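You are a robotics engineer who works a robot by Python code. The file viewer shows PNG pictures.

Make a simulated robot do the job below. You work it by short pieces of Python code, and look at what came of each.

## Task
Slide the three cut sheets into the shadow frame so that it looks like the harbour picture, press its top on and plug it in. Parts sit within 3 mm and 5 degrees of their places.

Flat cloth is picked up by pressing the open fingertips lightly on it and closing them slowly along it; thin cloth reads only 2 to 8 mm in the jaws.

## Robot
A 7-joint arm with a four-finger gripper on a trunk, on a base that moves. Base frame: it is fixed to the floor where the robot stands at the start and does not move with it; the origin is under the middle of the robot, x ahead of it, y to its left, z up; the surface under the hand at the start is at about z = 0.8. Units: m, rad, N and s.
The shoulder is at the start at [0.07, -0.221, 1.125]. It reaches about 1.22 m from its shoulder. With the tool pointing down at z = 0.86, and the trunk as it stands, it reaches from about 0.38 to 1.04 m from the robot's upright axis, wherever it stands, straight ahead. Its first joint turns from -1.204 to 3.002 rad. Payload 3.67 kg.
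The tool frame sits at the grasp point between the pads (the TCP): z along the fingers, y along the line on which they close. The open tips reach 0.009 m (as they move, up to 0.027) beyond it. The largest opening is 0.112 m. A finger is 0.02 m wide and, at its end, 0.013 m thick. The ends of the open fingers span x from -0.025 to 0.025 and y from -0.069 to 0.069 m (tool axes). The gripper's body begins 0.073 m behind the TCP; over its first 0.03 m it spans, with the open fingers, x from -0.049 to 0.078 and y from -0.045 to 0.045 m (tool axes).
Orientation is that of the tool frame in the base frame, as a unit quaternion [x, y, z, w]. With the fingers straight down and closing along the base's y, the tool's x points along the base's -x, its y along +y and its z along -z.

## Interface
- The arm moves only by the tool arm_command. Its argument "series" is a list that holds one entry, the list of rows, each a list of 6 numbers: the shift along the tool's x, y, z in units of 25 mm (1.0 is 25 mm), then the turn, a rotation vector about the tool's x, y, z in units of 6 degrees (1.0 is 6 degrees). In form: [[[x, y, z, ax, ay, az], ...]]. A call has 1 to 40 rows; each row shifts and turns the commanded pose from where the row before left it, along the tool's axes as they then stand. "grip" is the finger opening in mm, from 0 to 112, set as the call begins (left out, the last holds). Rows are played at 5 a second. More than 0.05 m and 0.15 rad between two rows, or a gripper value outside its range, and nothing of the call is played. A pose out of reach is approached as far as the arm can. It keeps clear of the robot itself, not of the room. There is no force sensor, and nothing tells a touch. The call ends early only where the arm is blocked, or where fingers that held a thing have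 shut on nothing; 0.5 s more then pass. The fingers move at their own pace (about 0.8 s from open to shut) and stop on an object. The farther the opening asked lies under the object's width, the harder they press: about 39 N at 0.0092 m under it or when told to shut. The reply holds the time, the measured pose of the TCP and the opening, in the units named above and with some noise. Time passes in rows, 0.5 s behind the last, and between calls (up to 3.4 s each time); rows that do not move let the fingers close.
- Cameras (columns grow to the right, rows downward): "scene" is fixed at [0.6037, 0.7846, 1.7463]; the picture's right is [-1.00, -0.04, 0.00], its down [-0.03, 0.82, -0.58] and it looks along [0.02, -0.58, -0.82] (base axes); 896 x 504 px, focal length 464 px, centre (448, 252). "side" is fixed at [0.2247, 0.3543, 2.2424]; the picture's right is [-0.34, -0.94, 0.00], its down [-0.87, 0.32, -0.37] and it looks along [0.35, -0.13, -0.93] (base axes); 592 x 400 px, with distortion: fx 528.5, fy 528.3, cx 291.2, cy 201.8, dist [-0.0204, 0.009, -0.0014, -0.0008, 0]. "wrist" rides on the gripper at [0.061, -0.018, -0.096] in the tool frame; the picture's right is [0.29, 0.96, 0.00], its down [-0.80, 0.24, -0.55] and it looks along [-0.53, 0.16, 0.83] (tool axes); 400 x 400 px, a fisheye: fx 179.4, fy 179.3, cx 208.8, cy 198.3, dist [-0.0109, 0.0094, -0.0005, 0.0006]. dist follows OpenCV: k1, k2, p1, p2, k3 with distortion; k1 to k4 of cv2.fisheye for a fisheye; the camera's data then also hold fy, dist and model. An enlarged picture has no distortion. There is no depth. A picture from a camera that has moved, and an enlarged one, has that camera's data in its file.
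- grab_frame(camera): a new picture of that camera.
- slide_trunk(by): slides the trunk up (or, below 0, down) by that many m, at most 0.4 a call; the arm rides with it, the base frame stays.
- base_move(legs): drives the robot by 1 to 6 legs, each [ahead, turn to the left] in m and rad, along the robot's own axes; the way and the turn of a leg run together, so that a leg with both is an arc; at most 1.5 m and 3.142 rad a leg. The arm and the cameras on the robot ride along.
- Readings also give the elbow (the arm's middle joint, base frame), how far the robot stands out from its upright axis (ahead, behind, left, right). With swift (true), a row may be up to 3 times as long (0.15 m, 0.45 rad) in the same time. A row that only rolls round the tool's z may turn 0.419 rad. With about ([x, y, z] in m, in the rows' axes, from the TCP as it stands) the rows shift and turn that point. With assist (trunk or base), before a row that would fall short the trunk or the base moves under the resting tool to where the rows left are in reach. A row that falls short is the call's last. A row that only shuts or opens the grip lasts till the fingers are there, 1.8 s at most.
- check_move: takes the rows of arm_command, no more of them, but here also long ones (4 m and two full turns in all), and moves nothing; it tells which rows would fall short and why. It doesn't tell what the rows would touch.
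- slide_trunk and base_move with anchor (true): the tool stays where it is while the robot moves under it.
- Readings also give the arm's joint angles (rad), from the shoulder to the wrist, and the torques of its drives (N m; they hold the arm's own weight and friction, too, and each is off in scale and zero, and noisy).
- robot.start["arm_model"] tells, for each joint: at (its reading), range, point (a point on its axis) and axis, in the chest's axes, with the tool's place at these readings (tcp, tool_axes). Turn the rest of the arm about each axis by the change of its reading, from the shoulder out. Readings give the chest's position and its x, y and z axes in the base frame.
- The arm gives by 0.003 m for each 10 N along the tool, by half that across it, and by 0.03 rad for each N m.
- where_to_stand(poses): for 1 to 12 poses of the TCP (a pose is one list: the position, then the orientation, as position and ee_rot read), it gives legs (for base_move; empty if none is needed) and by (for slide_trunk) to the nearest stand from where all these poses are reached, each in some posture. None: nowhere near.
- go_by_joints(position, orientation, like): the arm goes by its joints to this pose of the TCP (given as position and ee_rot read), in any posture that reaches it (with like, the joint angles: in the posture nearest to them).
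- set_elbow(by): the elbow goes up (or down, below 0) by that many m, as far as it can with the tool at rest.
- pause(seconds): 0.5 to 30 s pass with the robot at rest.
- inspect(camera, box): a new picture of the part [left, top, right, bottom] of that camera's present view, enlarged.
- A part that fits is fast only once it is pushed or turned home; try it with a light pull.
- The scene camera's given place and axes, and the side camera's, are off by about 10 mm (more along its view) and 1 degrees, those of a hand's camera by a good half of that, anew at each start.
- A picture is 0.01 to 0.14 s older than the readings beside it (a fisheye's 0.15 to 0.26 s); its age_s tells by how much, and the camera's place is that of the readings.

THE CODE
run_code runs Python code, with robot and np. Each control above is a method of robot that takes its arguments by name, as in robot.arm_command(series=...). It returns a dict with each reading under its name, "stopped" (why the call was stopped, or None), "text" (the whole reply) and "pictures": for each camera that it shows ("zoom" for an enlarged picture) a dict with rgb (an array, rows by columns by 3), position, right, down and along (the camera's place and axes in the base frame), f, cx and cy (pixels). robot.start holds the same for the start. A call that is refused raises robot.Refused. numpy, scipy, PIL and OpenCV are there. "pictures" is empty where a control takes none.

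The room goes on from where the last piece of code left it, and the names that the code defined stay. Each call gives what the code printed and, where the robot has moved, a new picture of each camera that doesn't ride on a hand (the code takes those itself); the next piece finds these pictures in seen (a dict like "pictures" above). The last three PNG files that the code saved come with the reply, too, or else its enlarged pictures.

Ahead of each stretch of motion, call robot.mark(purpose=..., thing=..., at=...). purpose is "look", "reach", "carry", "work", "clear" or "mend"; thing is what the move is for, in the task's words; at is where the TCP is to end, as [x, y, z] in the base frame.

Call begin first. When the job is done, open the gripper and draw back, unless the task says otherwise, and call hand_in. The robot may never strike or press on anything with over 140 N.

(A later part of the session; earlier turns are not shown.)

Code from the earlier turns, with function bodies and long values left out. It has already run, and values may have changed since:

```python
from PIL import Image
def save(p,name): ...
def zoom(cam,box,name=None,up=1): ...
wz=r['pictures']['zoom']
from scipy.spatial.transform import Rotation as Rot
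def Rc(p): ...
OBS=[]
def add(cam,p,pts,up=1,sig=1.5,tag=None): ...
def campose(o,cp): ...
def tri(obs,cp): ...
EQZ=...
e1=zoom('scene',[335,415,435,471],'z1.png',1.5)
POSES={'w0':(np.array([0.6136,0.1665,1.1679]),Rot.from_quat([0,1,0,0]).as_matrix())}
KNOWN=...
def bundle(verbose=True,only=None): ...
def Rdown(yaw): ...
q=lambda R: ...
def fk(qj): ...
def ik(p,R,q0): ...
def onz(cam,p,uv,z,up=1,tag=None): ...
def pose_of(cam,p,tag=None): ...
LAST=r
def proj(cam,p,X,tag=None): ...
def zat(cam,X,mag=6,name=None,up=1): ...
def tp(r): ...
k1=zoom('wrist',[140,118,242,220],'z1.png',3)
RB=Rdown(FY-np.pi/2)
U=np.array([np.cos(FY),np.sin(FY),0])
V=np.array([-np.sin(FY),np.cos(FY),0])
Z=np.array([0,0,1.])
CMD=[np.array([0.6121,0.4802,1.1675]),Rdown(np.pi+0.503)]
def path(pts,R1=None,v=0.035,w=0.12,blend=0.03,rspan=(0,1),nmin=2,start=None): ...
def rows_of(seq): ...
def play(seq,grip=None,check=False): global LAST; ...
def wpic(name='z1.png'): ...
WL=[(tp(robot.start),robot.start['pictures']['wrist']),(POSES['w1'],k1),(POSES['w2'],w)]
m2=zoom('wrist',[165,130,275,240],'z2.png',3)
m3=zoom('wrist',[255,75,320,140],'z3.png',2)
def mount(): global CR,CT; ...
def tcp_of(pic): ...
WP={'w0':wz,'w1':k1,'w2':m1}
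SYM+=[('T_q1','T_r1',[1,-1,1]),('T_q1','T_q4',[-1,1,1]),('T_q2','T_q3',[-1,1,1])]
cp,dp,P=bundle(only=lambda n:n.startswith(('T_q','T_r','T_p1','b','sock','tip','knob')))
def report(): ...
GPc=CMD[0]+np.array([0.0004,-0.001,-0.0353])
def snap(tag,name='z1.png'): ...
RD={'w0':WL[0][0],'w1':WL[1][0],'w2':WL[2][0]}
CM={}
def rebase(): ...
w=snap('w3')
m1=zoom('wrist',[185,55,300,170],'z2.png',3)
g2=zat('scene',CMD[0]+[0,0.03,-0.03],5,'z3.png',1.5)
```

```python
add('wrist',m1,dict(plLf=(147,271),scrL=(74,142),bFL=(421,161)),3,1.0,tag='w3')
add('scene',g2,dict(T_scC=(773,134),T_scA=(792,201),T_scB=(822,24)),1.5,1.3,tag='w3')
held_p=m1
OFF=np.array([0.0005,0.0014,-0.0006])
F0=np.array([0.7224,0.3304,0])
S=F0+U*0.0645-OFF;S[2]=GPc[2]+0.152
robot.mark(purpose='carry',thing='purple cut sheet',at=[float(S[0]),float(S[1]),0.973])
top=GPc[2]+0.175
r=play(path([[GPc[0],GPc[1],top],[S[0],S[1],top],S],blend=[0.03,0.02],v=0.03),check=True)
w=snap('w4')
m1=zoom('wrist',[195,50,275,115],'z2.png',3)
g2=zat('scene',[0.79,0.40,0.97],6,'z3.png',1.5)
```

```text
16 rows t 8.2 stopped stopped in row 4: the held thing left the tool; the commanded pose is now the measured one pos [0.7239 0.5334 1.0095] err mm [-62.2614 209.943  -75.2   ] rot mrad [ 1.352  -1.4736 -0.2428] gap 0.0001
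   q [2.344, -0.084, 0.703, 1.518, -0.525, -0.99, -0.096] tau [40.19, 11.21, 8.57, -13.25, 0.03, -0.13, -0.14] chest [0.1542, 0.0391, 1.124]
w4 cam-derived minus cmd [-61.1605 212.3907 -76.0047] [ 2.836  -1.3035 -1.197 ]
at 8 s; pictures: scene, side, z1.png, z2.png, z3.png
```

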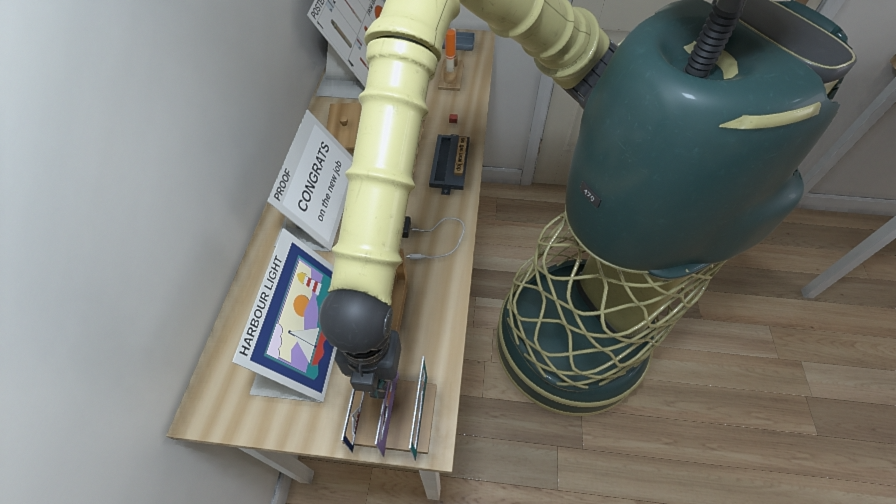

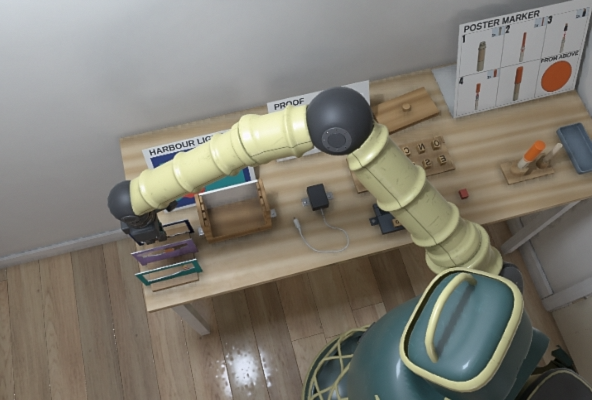

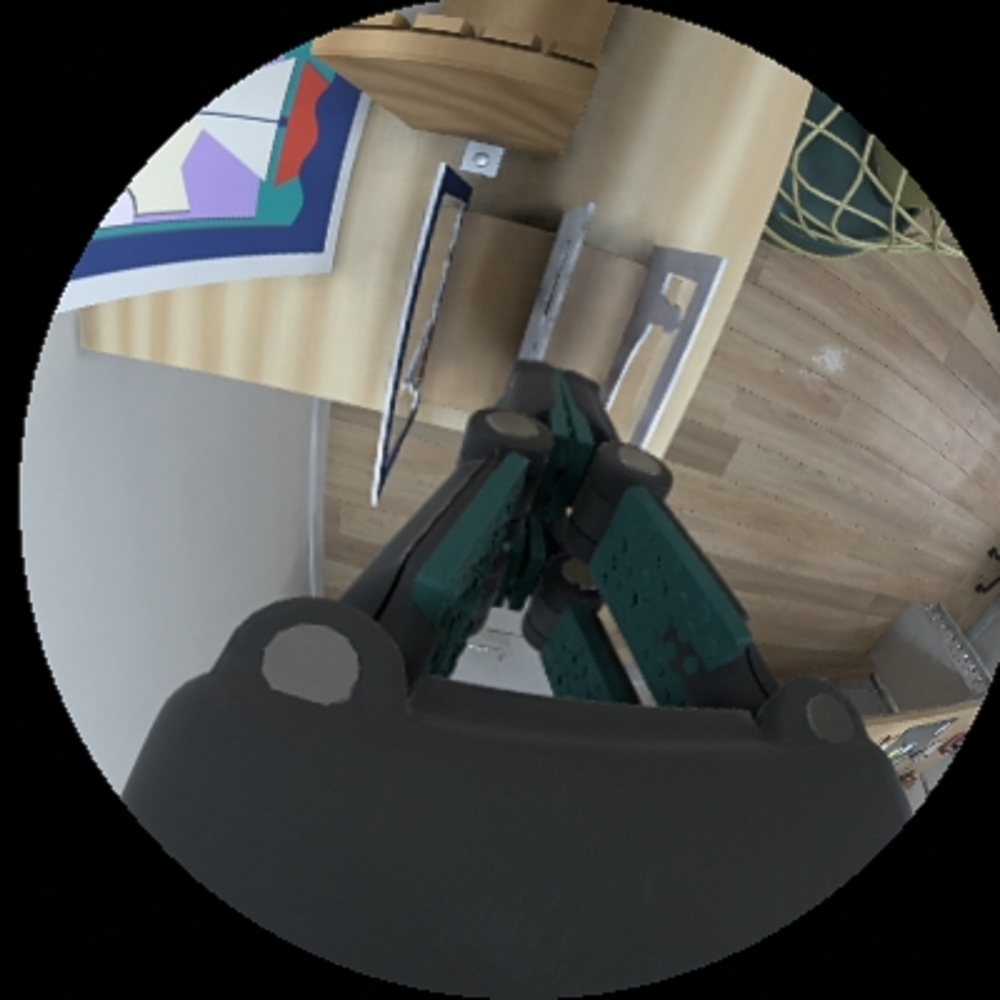

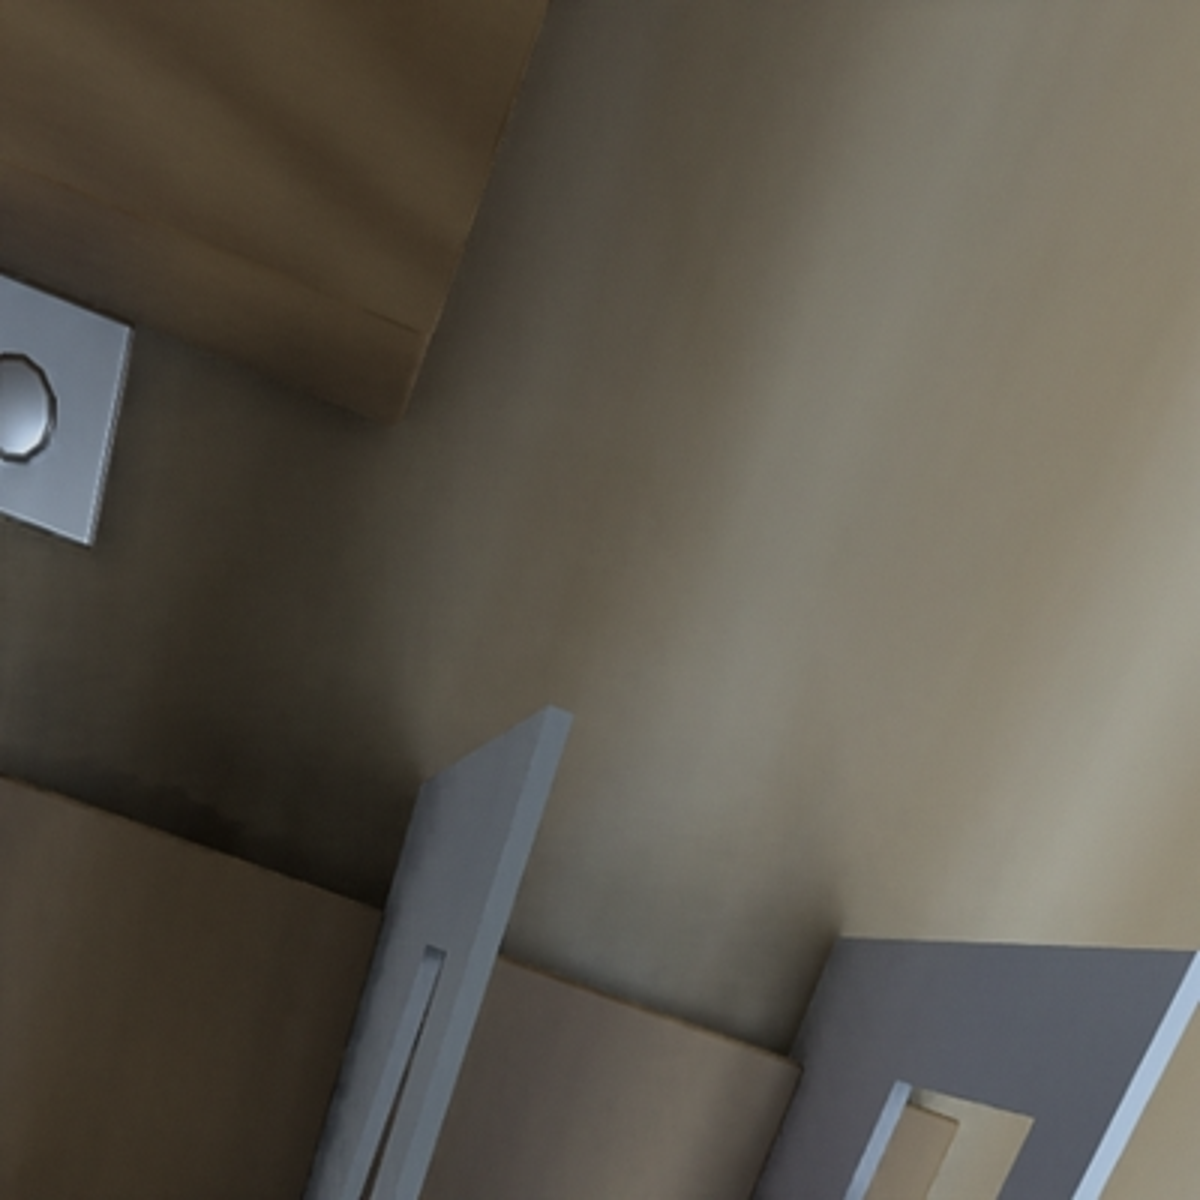

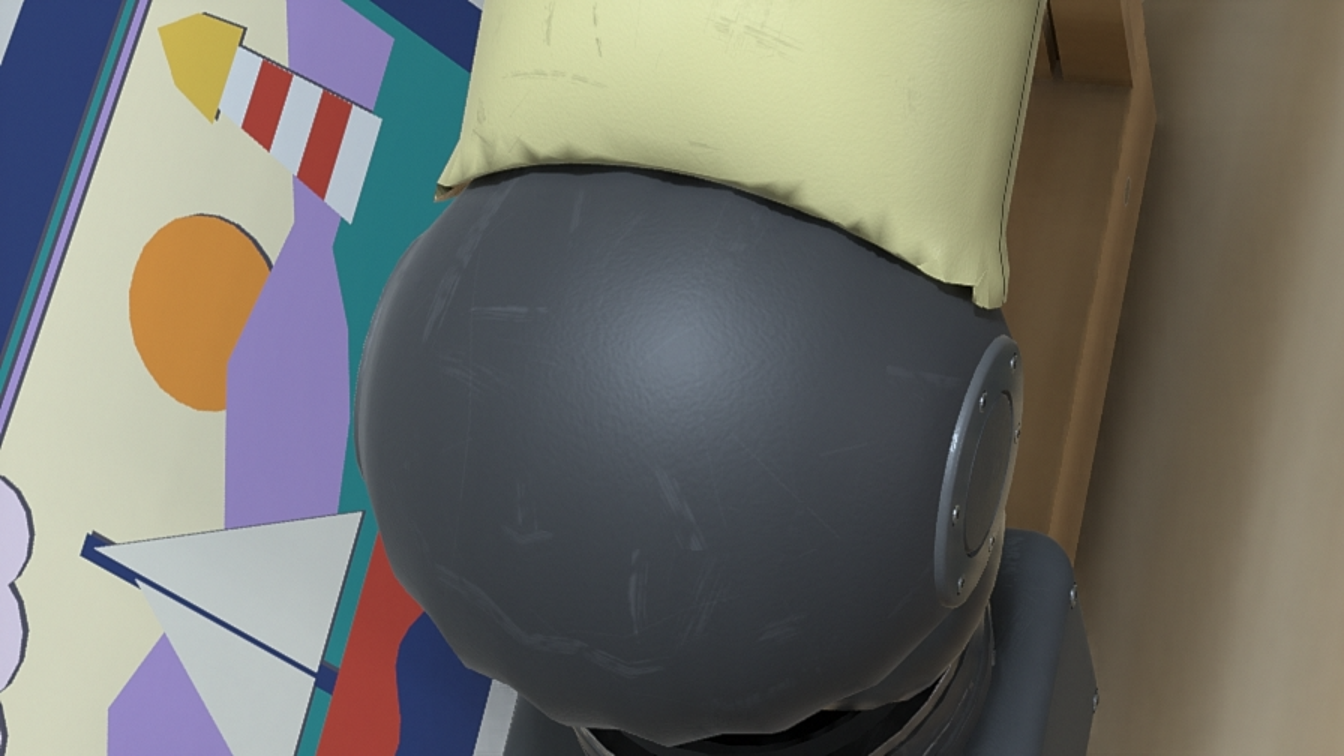

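```python
print(r['text'])
CMD[0]=(POSES['w4'][0]).copy();CMD[1]=POSES['w4'][1].copy();del CM['w4']
def tool_ray(p,uv,up):
    c=CT+CR@cp['wrist'][:3];R=CR@Rot.from_rotvec(cp['wrist'][3:]).as_matrix()
    return c,R@np.array([(uv[0]/up-p['cx'])/p['f'],(uv[1]/up-p['cy'])/p['f'],1])
def tool_hit(p,uv,up,ax,val):
    c,d=tool_ray(p,uv,up);return c+d*(val-c[ax])/d[ax]
print('top corner if y=0',tool_hit(held_p,(631,341),3,1,0),'if z=.0125',tool_hit(held_p,(631,341),3,2,0.0125))
print('thickness',tool_hit(held_p,(617,337),3,2,0.0125),tool_hit(held_p,(646,346),3,2,0.0125))
print('top near pad',tool_hit(held_p,(374,1060),3,2,0.0125))
print('bottom corner back face',tool_hit(held_p,(432,485),3,2,0.129))
print('tips',tool_hit(held_p,(345,1040),3,0,0.025),tool_hit(held_p,(385,1068),3,0,0.025))
e1b=zoom('scene',[335,415,435,471])
Image.fromarray(np.vstack([e1['rgb'],e1b['rgb']])).save('z1.png')
m2=zoom('wrist',[185,135,275,225],'z2.png',2.5)
A=np.hstack([WP['w3']['rgb'][130:270,160:290],WP['w4']['rgb'][130:270,160:290]])
Image.fromarray((255*(A/255.)**0.6).astype(np.uint8)).resize((1560,840),Image.BICUBIC).save('z3.png')
```

```text
time_s: 8.2
position: [0.7239, 0.5334, 1.0095]
ee_rot: [-0.676, 0.737, 0.0, 0.001]
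finger_gap: 0.0001
joint angles: [2.344, -0.084, 0.703, 1.518, -0.525, -0.99, -0.096]
joint torques: [40.19, 11.21, 8.57, -13.25, 0.03, -0.13, -0.14]
elbow: [0.631, 0.1227, 1.4682]
joints allow a turn about the tool's z of: [1.047, -3.316]
trunk travel left (down, up): [-0.573, 0.267]
robot x, y, heading: [0.1542, 0.0391, 0.506]
stands out: [0.805, 0.28, 0.3, 0.3]
chest position: [0.1542, 0.0391, 1.124]
chest axes: [[0.8761, 0.4822, 0.0002], [-0.4822, 0.8761, 0.0001], [-0.0001, -0.0002, 1.0]]
stopped in row 4: the held thing left the tool; the commanded pose is now the measured one
top corner if y=0 [0.0788 0.     0.014 ] if z=.0125 [ 0.0785 -0.0003  0.0125]
thickness [ 0.0784 -0.0013  0.0125] [0.0785 0.0008 0.0125]
top near pad [ 0.0258 -0.0004  0.0125]
bottom corner back face [ 0.0784 -0.      0.129 ]
tips [ 0.025  -0.0025  0.0192] [0.025  0.0011 0.0139]
at 8 s; pictures: z1.png, z2.png, z3.png
```

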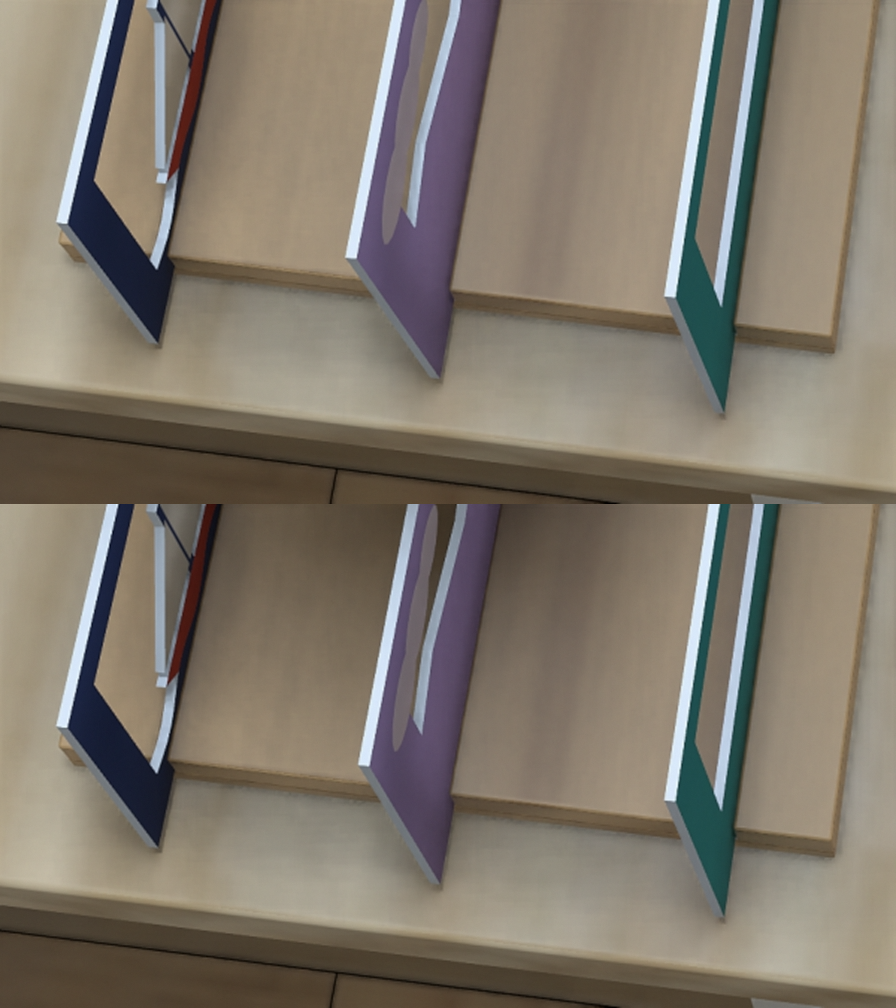

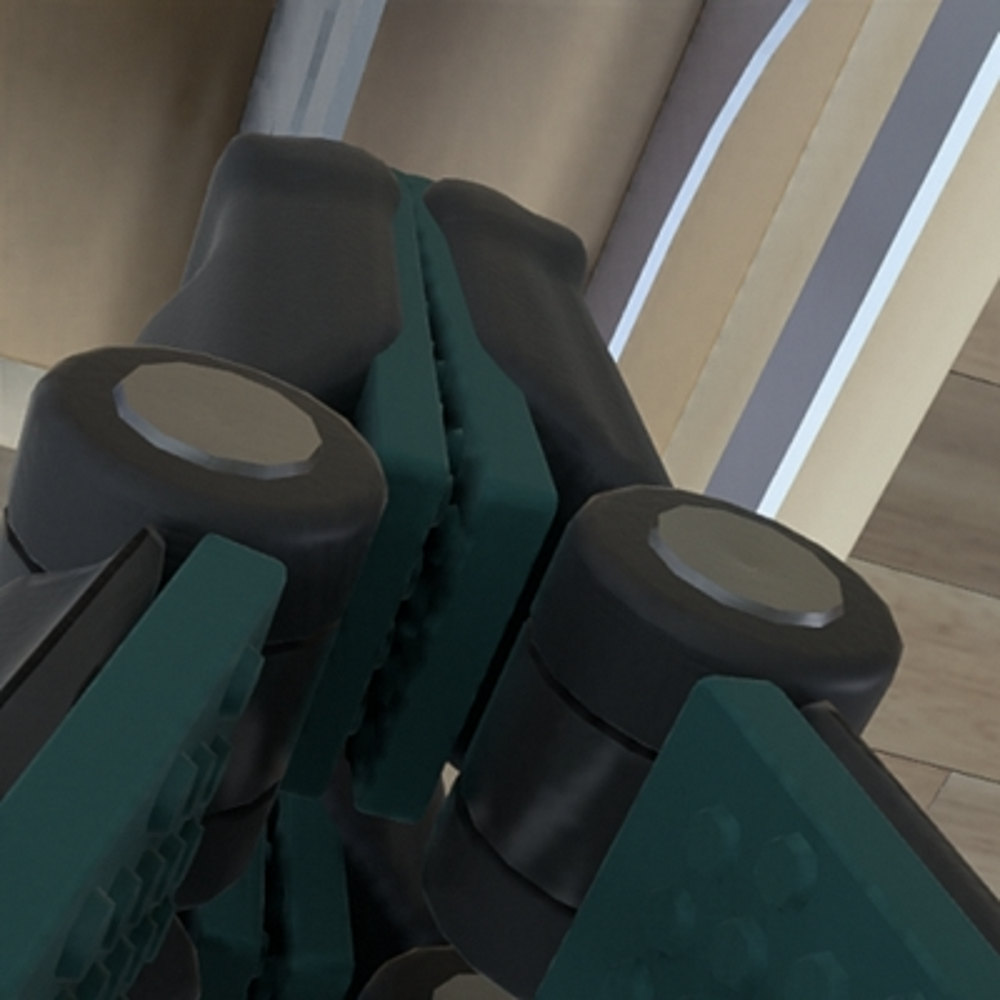

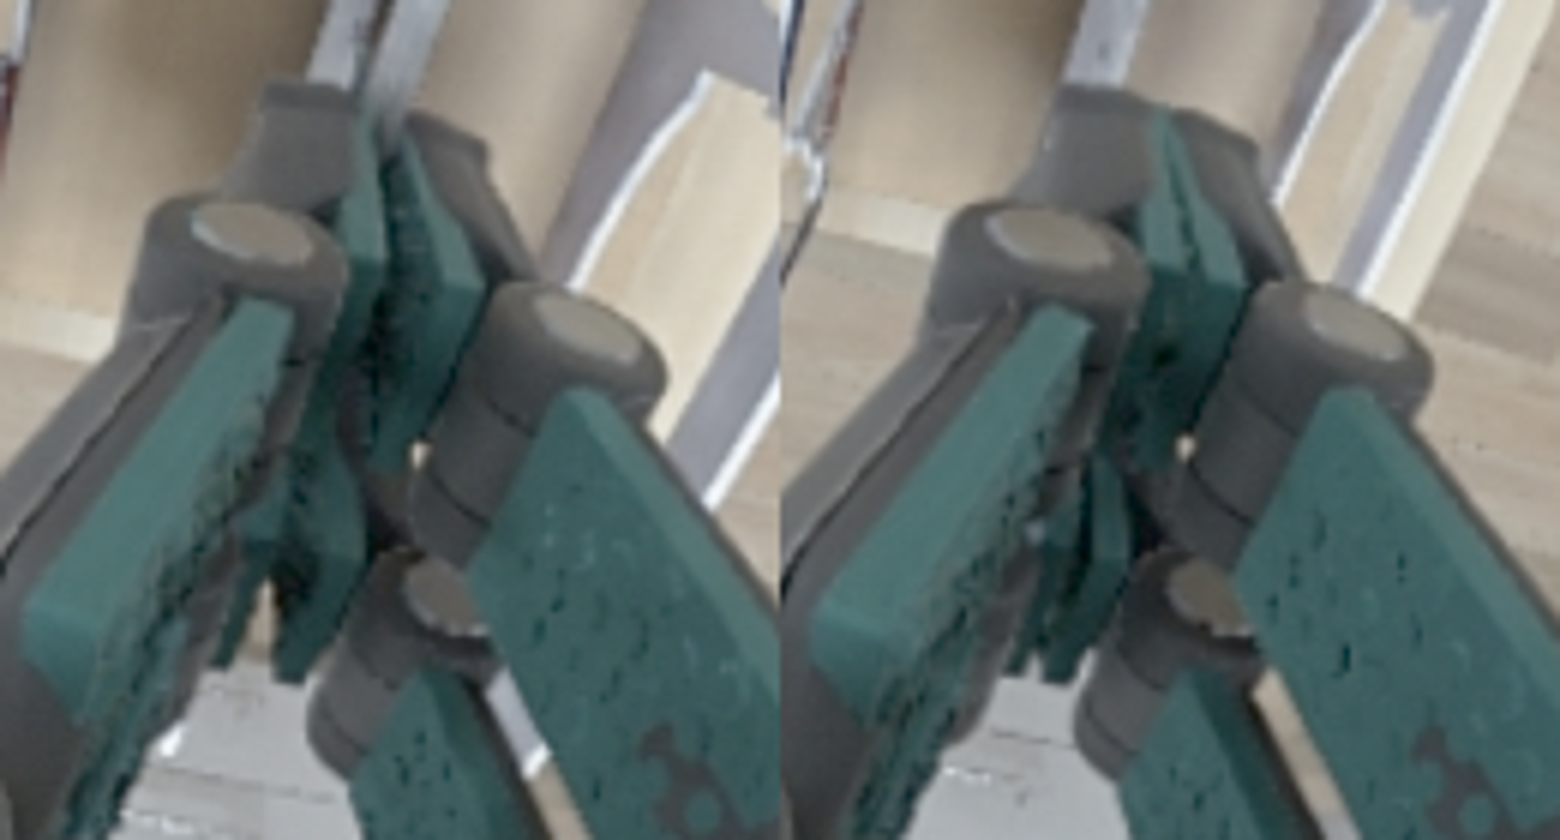

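```python
for uv in [(583,245),(585,295),(615,365),(665,485)]: print('back',tool_hit(m2,uv,2.5,0,0.022))
print('tip',tool_hit(m2,(413,175),2.5,0,0.0248),'pad top',tool_hit(m2,(450,485),2.5,0,0.0248),'knuckles',tool_hit(m2,(750,557),2.5,0,0.026),tool_hit(m2,(220,412),2.5,0,0.026),tool_hit(m2,(900,650),2.5,0,0.024))
add('wrist',m1,dict(plLf=(91,546),bFL=(397,424)),3,1.0,tag='w4')
pic4=m1
m3=zoom('wrist',[165,48,232,115],'z1.png',3)
m4=zoom('wrist',[235,75,302,142],'z2.png',2)
m5=zoom('wrist',[118,160,185,227],'z3.png',2)
```

```text
back [0.022  0.013  0.0259]
back [0.022  0.0114 0.0155]
back [0.022  0.0115 0.0044]
back [ 0.022   0.0116 -0.011 ]
tip [ 0.0248 -0.0007  0.0202] pad top [ 0.0248 -0.0023 -0.0243] knuckles [ 0.026   0.0109 -0.026 ] [ 0.026 -0.013 -0.026] [ 0.024   0.0188 -0.0269]
at 8 s; pictures: z1.png, z2.png, z3.png
```

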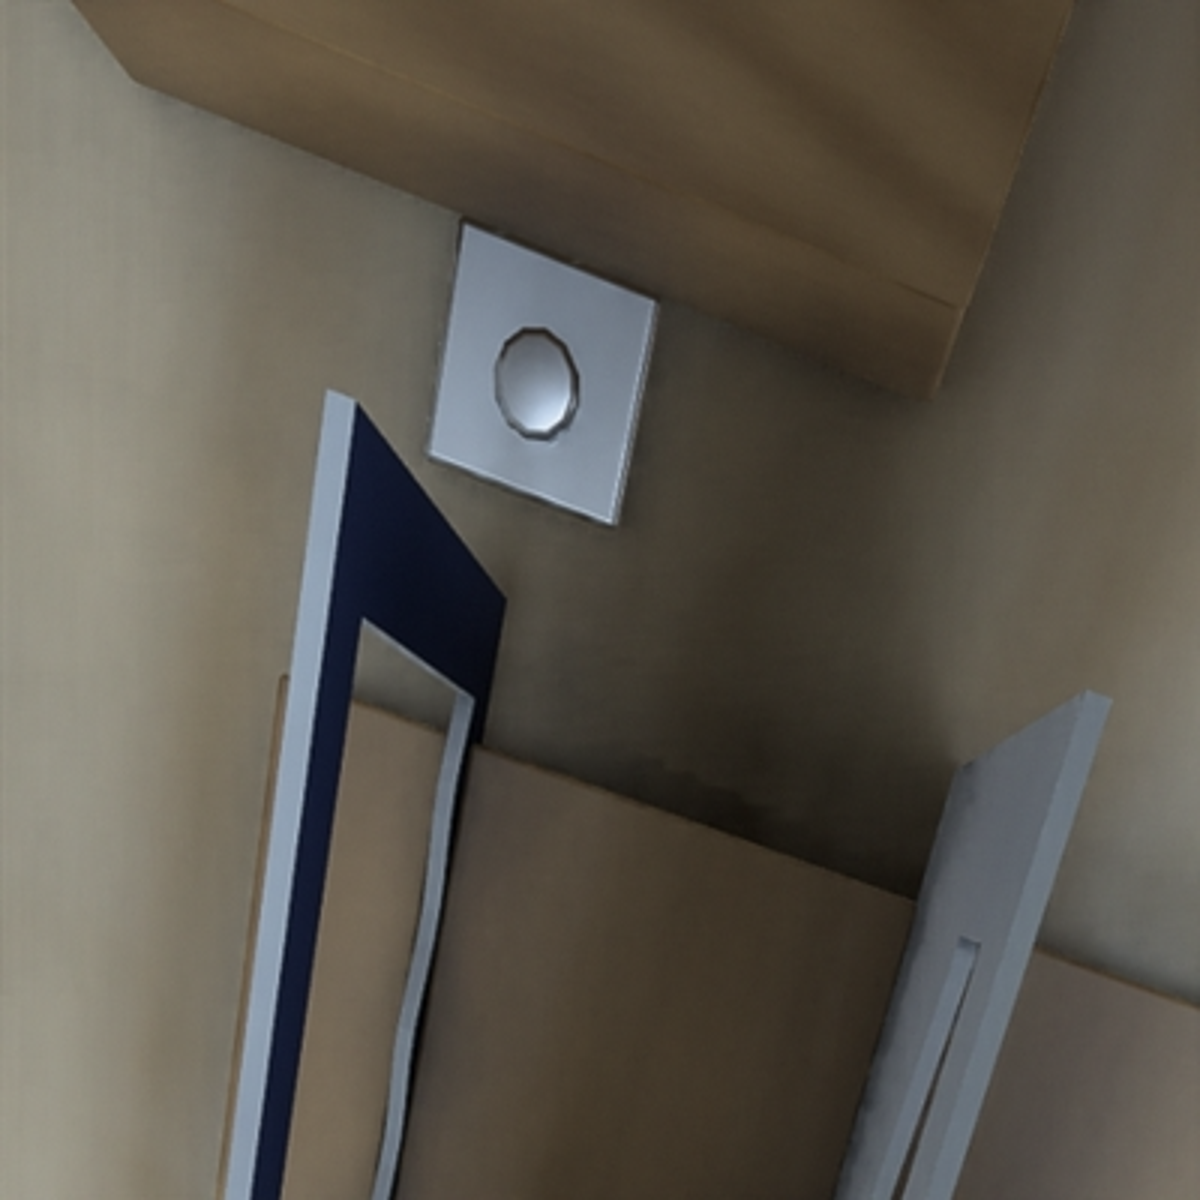

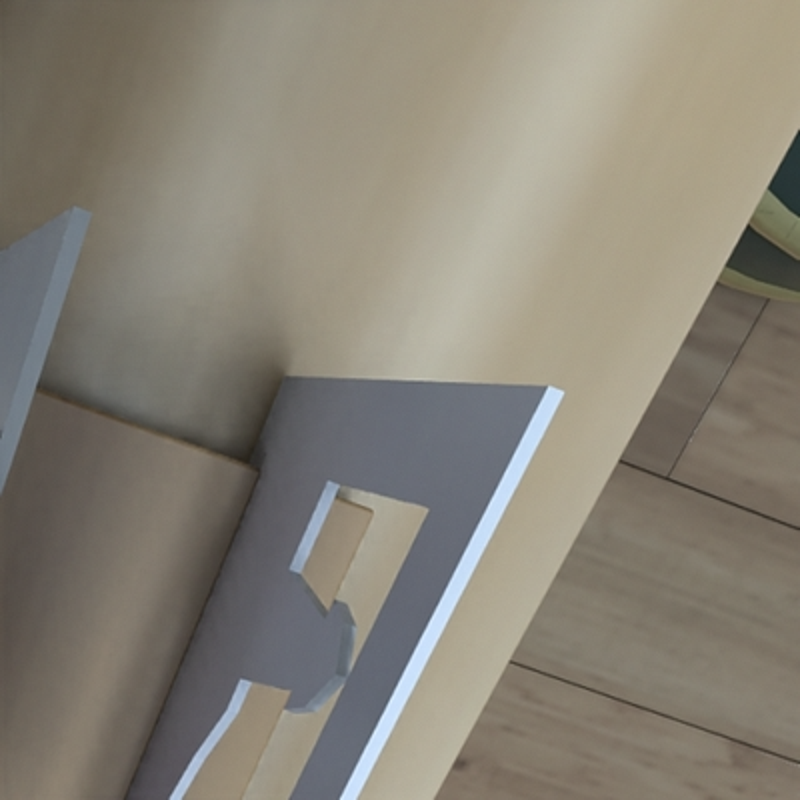

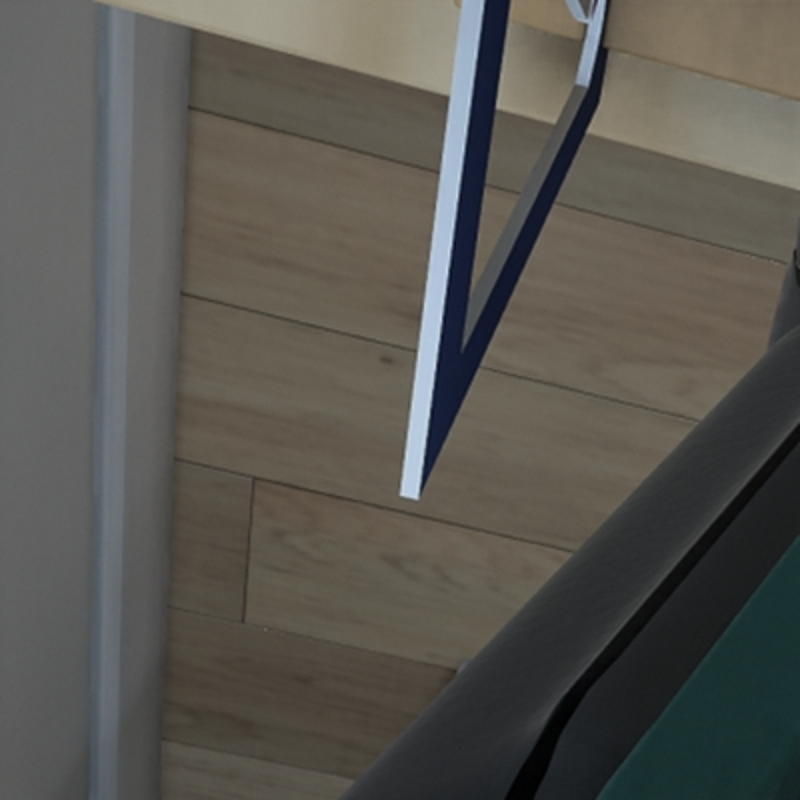

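```python
add('wrist',m3,dict(nR=(342,395),plLb=(430,456),plLf=(615,525),scrL=(535,382),bBL=(134,77)),3,1.0,tag='w4')
add('wrist',m4,dict(tR=(557,389)),2,1.0,tag='w4')
add('wrist',m5,dict(nL=(409,497)),2,1.0,tag='w4')
rebase()
cp,dp,P=bundle(only=lambda n:n.startswith(('T_q1','T_p1','sock')));report()
pR2=onz('wrist',dict(m3,position=POSES['w4'][0]+POSES['w4'][1]@CT,**dict(zip(('right','down','along'),(POSES['w4'][1]@CR).T))),(1100,694),P['pR'][2],3,'w4')
def true_pose(t): return POSES[t][0]+dp[t][:3],Rot.from_rotvec(dp[t][3:]).as_matrix()@POSES[t][1]
def pose_of(cam,p,tag=None):
    if cam=='wrist' and tag is not None:
        t,R=true_pose(tag) if isinstance(tag,str) else tag;c0=t+R@CT;R0=R@CR
    else: R0=Rc(p);c0=np.array(p['position'])
    return c0+R0@cp[cam][:3],R0@Rot.from_rotvec(cp[cam][3:]).as_matrix()
pL2=onz('scene',e1b,(365,262),P['pL'][2])
print(pR2,pL2,(pR2+pL2)/2,np.degrees(np.arctan2(-(pL2-pR2)[0],(pL2-pR2)[1])),true_pose('w4')[0],Rot.from_matrix(true_pose('w4')[1]@RB.T).as_rotvec())
```

```text
scene [-0.003  -0.002   0.0063 -0.0245  0.0095  0.0136] [0.0011 0.0013 0.0014 0.0013 0.0014 0.0012]
side [-0.0017  0.0044 -0.0061  0.0079  0.0002  0.0021] [0.0016 0.0017 0.0021 0.0012 0.0013 0.0014]
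wrist [-0.004   0.0001  0.0005  0.0005 -0.0027  0.0021] [0.0002 0.0004 0.0007 0.0014 0.0015 0.0013]
w0 [ 0.0001  0.     -0.0002  0.0003  0.0004  0.0001]
w1 [ 0.0002  0.0007  0.0008  0.0002 -0.0004 -0.0002]
w2 [-0.0011  0.0001  0.0005 -0.0004  0.0004 -0.    ]
w3 [-0.0002 -0.0005  0.     -0.0003 -0.0008  0.0002]
w4 [ 0.0011 -0.0002 -0.0074  0.0003 -0.0001  0.0001]
T_p1 [0.0248 0.056  0.0086] [0.0002 0.0003 0.0006]
T_q1 [0.0248 0.0151 0.0263] [0.0001 0.0002 0.0007]
sock [0.7163 0.2763 0.8273] [0.0007 0.0007 0.0015]
n [0.7821 0.5318 0.9199] 0.16022589611251586 -4.982644011478698 bottom centre [0.7853 0.5316 0.8035]
p [0.7274 0.5365 0.9198] 0.16017470205534576 -4.905218986409662 bottom centre [0.7253 0.537  0.8039]
t [0.6673 0.5418 0.9199] 0.16014693888510056 -4.961934802481754 bottom centre [0.6653 0.542  0.8034]
wL [0.8134 0.3228 0.9468] 0.16087814602893116 -5.060563790743348
bFL [0.7217 0.3308 0.7998] 0.18503515225964062 -5.099994710457126
topFLin [0.7218 0.3304 0.9463] 0.16478444587688465 -5.133907091871146
inFL [0.722  0.3308 0.8448] 0.14936930513944147 -5.2787492387949895
[0.7175 0.4573 0.9197] [0.7317 0.617  0.9199] [0.7246 0.5371 0.9198] -5.074150540903506 [0.7255 0.5344 1.0017] [ 0.0024 -0.0015 -0.0006]
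at 8 s; pictures: none, as the robot has not moved
```

```python
OBS[:]=[o for o in OBS if o['tag']!='w4']
GP=np.array([0.7248,0.5371,0.920])
robot.mark(purpose='mend',thing='purple cut sheet',at=[float(x) for x in GP])
seq=path([GP+Z*0.03,GP],RB,v=0.025,blend=0.02);seq.append(seq[-1])
r=play(seq,grip=20)
w=snap('w5')
m1=zoom('wrist',[185,55,300,170],'z2.png',3)
m2=zoom('wrist',[150,215,217,282],'z3.png',2)
```

```text
7 rows t 9.8 stopped None pos [0.7241 0.5372 0.9187] err mm [-0.7  0.1 -1.3] rot mrad [ 1.4736  1.352  -0.2428] gap 0.0202
   q [2.255, -0.133, 0.644, 1.532, -0.55, -0.867, -0.079] tau [42.42, 10.49, 8.03, -12.04, -0.09, -0.09, -0.05] chest [0.1546, 0.0394, 1.124]
w5 cam-derived minus cmd [ 0.2257 -0.4469 -0.8628] [-0.0188  0.6982 -0.8908]
at 10 s; pictures: scene, side, z1.png, z2.png, z3.png
```

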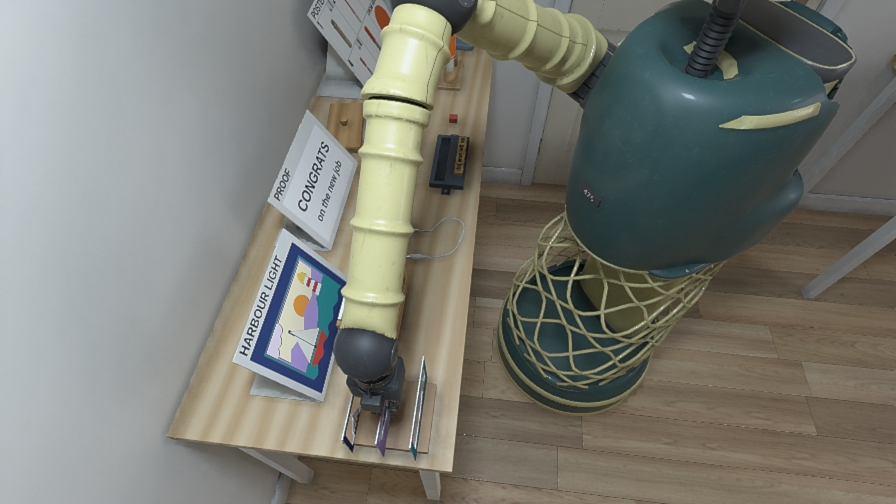

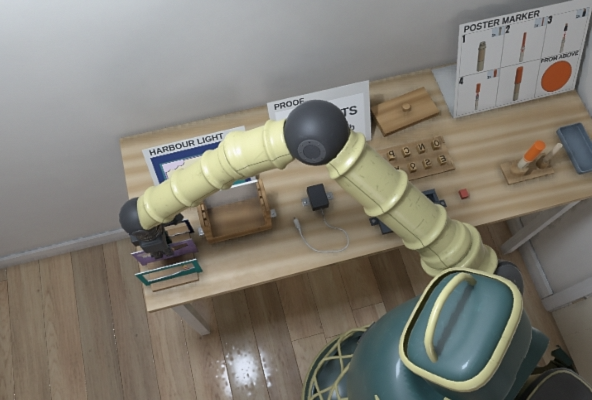

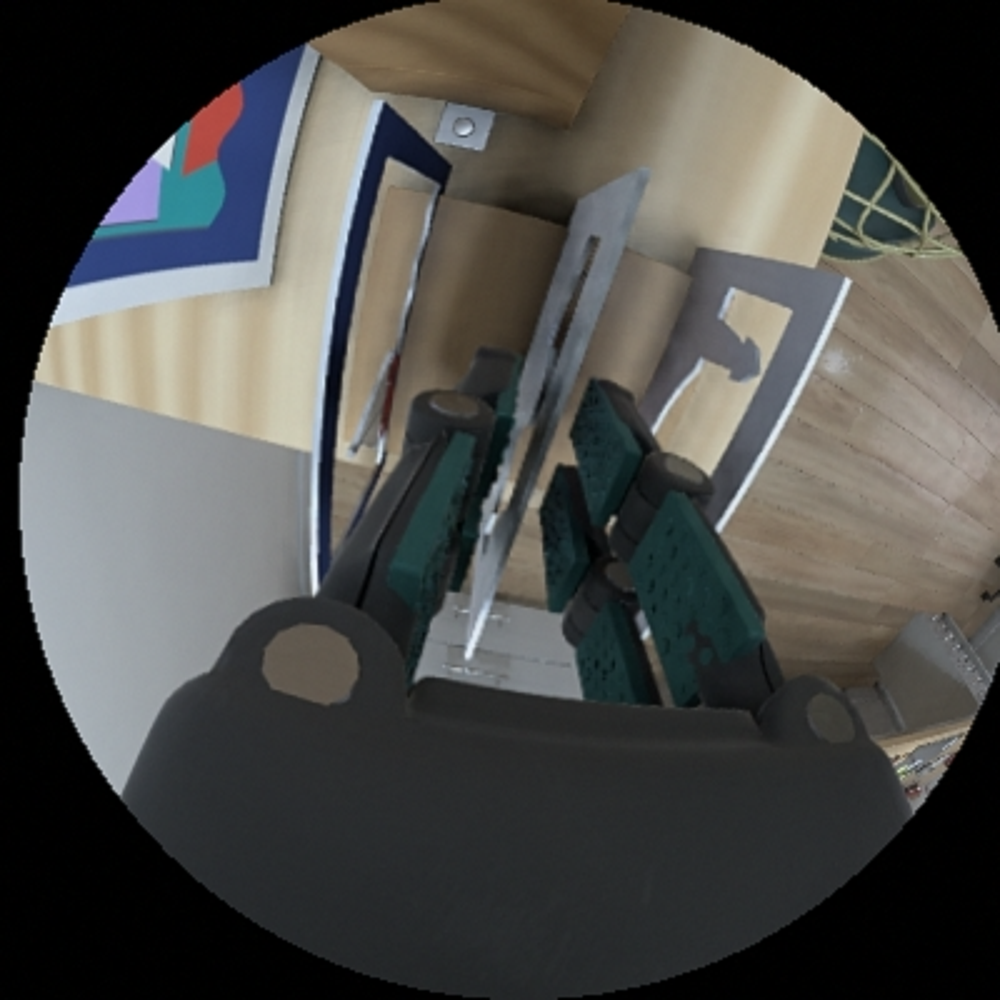

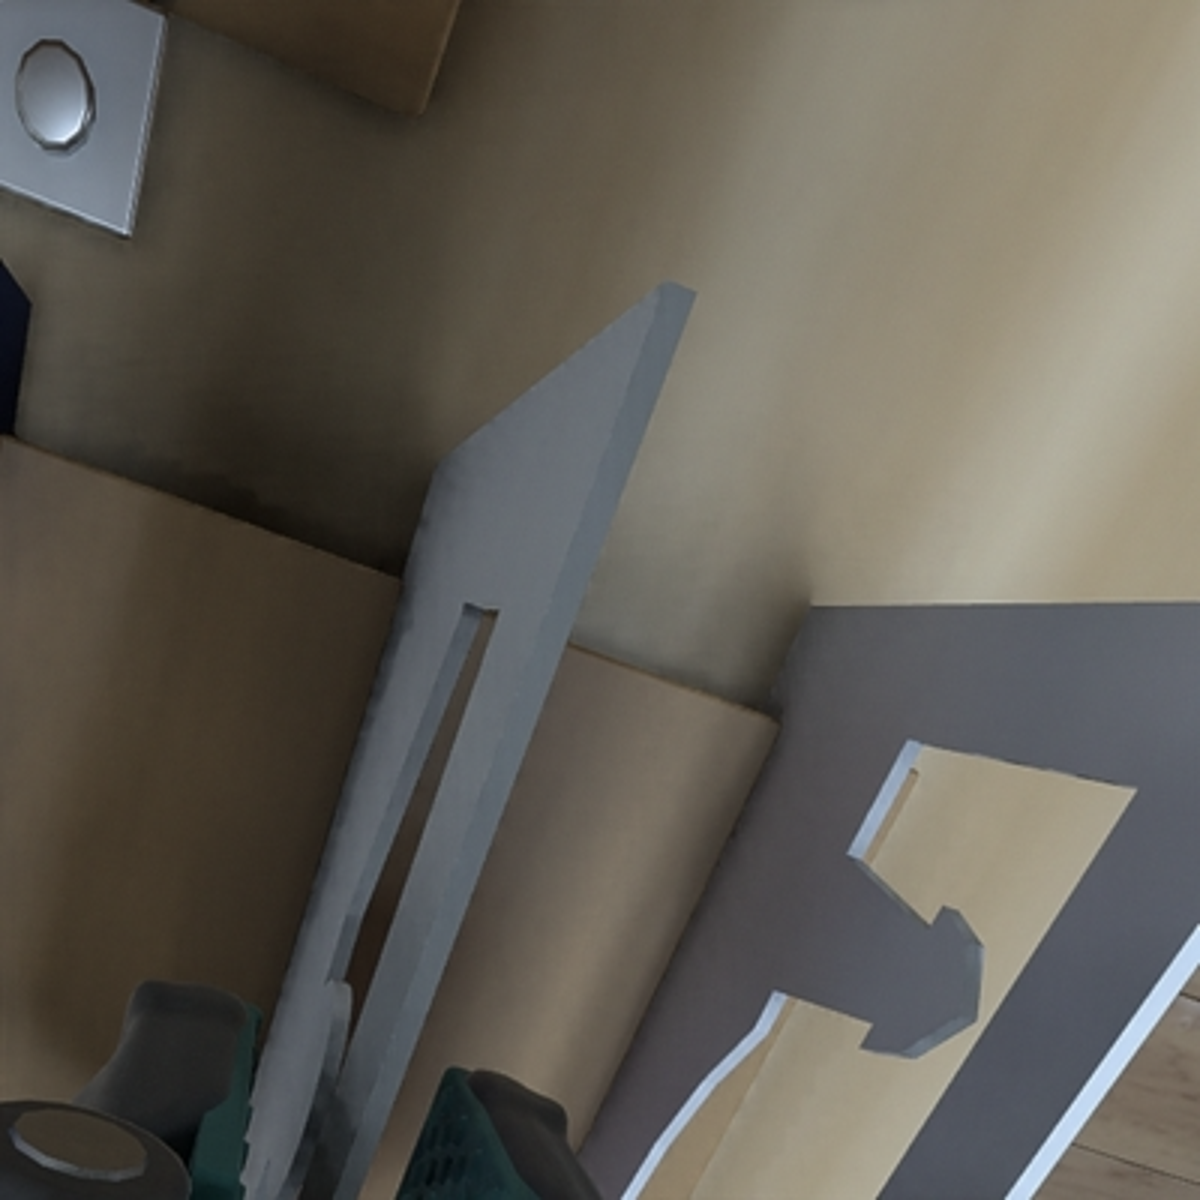

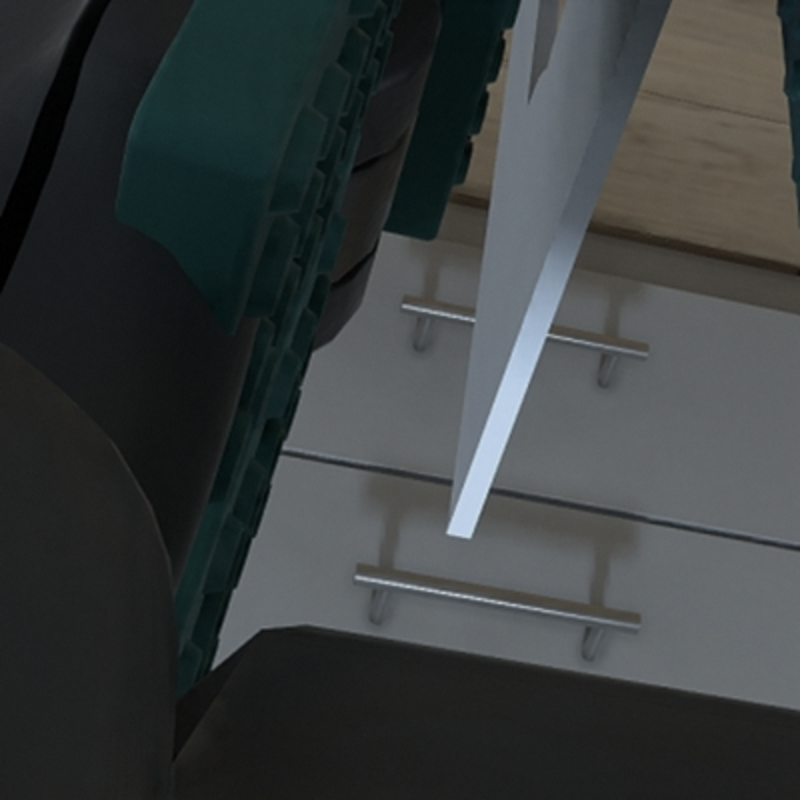

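```python
add('wrist',m1,dict(plLf=(129,238),scrL=(53,93),bFL=(421,116)),3,1.0,tag='w5')
for z in (-0.001,0.0):
    print(tool_hit(m1,(681,287),3,2,z),tool_hit(m2,(459,537),2,2,z),tool_hit(m1,(438,469),3,2,z+0.116), 'thick',tool_hit(m1,(697,293),3,2,z)-tool_hit(m1,(665,281),3,2,z))
```

```text
[ 0.0801 -0.0009 -0.001 ] [-0.0755 -0.0011 -0.001 ] [ 0.0803 -0.001   0.115 ] thick [0.0001 0.0021 0.    ]
[ 0.0803 -0.0007  0.    ] [-0.0769 -0.0009  0.    ] [ 0.0804 -0.0009  0.116 ] thick [0.0001 0.0021 0.    ]
at 10 s; pictures: none, as the robot has not moved
```

```python
r=play([(CMD[0],CMD[1])]*3,grip=0)
hp0=zoom('wrist',[185,55,300,170])
robot.mark(purpose='carry',thing='purple cut sheet',at=[0.786,0.325,0.961])
seq=[(GP+Z*d,RB) for d in (0.002,0.005,0.009,0.013,0.018,0.024,0.030)]
r=play(seq)
if r['stopped']: CMD[0],CMD[1]=tp(r)
w=wpic()
m1=zoom('wrist',[185,55,300,170])
Image.fromarray(np.hstack([hp0['rgb'],m1['rgb']])).resize((1600,800),Image.BICUBIC).save('z2.png')
g2=zat('scene',GP+[0,0.03,-0.03],5,'z3.png',1.5)
```

```text
3 rows t 10.7 stopped None pos [0.7243 0.5373 0.9184] err mm [-0.5  0.2 -1.6] rot mrad [ 1.4736  1.352  -0.2428] gap 0.0019
   q [2.253, -0.133, 0.644, 1.532, -0.55, -0.867, -0.079] tau [42.99, 11.07, 8.31, -12.14, -0.09, -0.21, -0.11] chest [0.1545, 0.0394, 1.124]
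7 rows t 12.6 stopped None pos [0.7248 0.5365 0.9501] err mm [ 0.  -0.6  0.1] rot mrad [ 1.4736  1.352  -0.2428] gap 0.0019
   q [2.281, -0.113, 0.668, 1.527, -0.546, -0.911, -0.08] tau [43.22, 11.41, 8.42, -13.25, -0.1, -0.21, -0.21] chest [0.1544, 0.0394, 1.1245]
at 13 s; pictures: scene, side, z1.png, z2.png, z3.png
```

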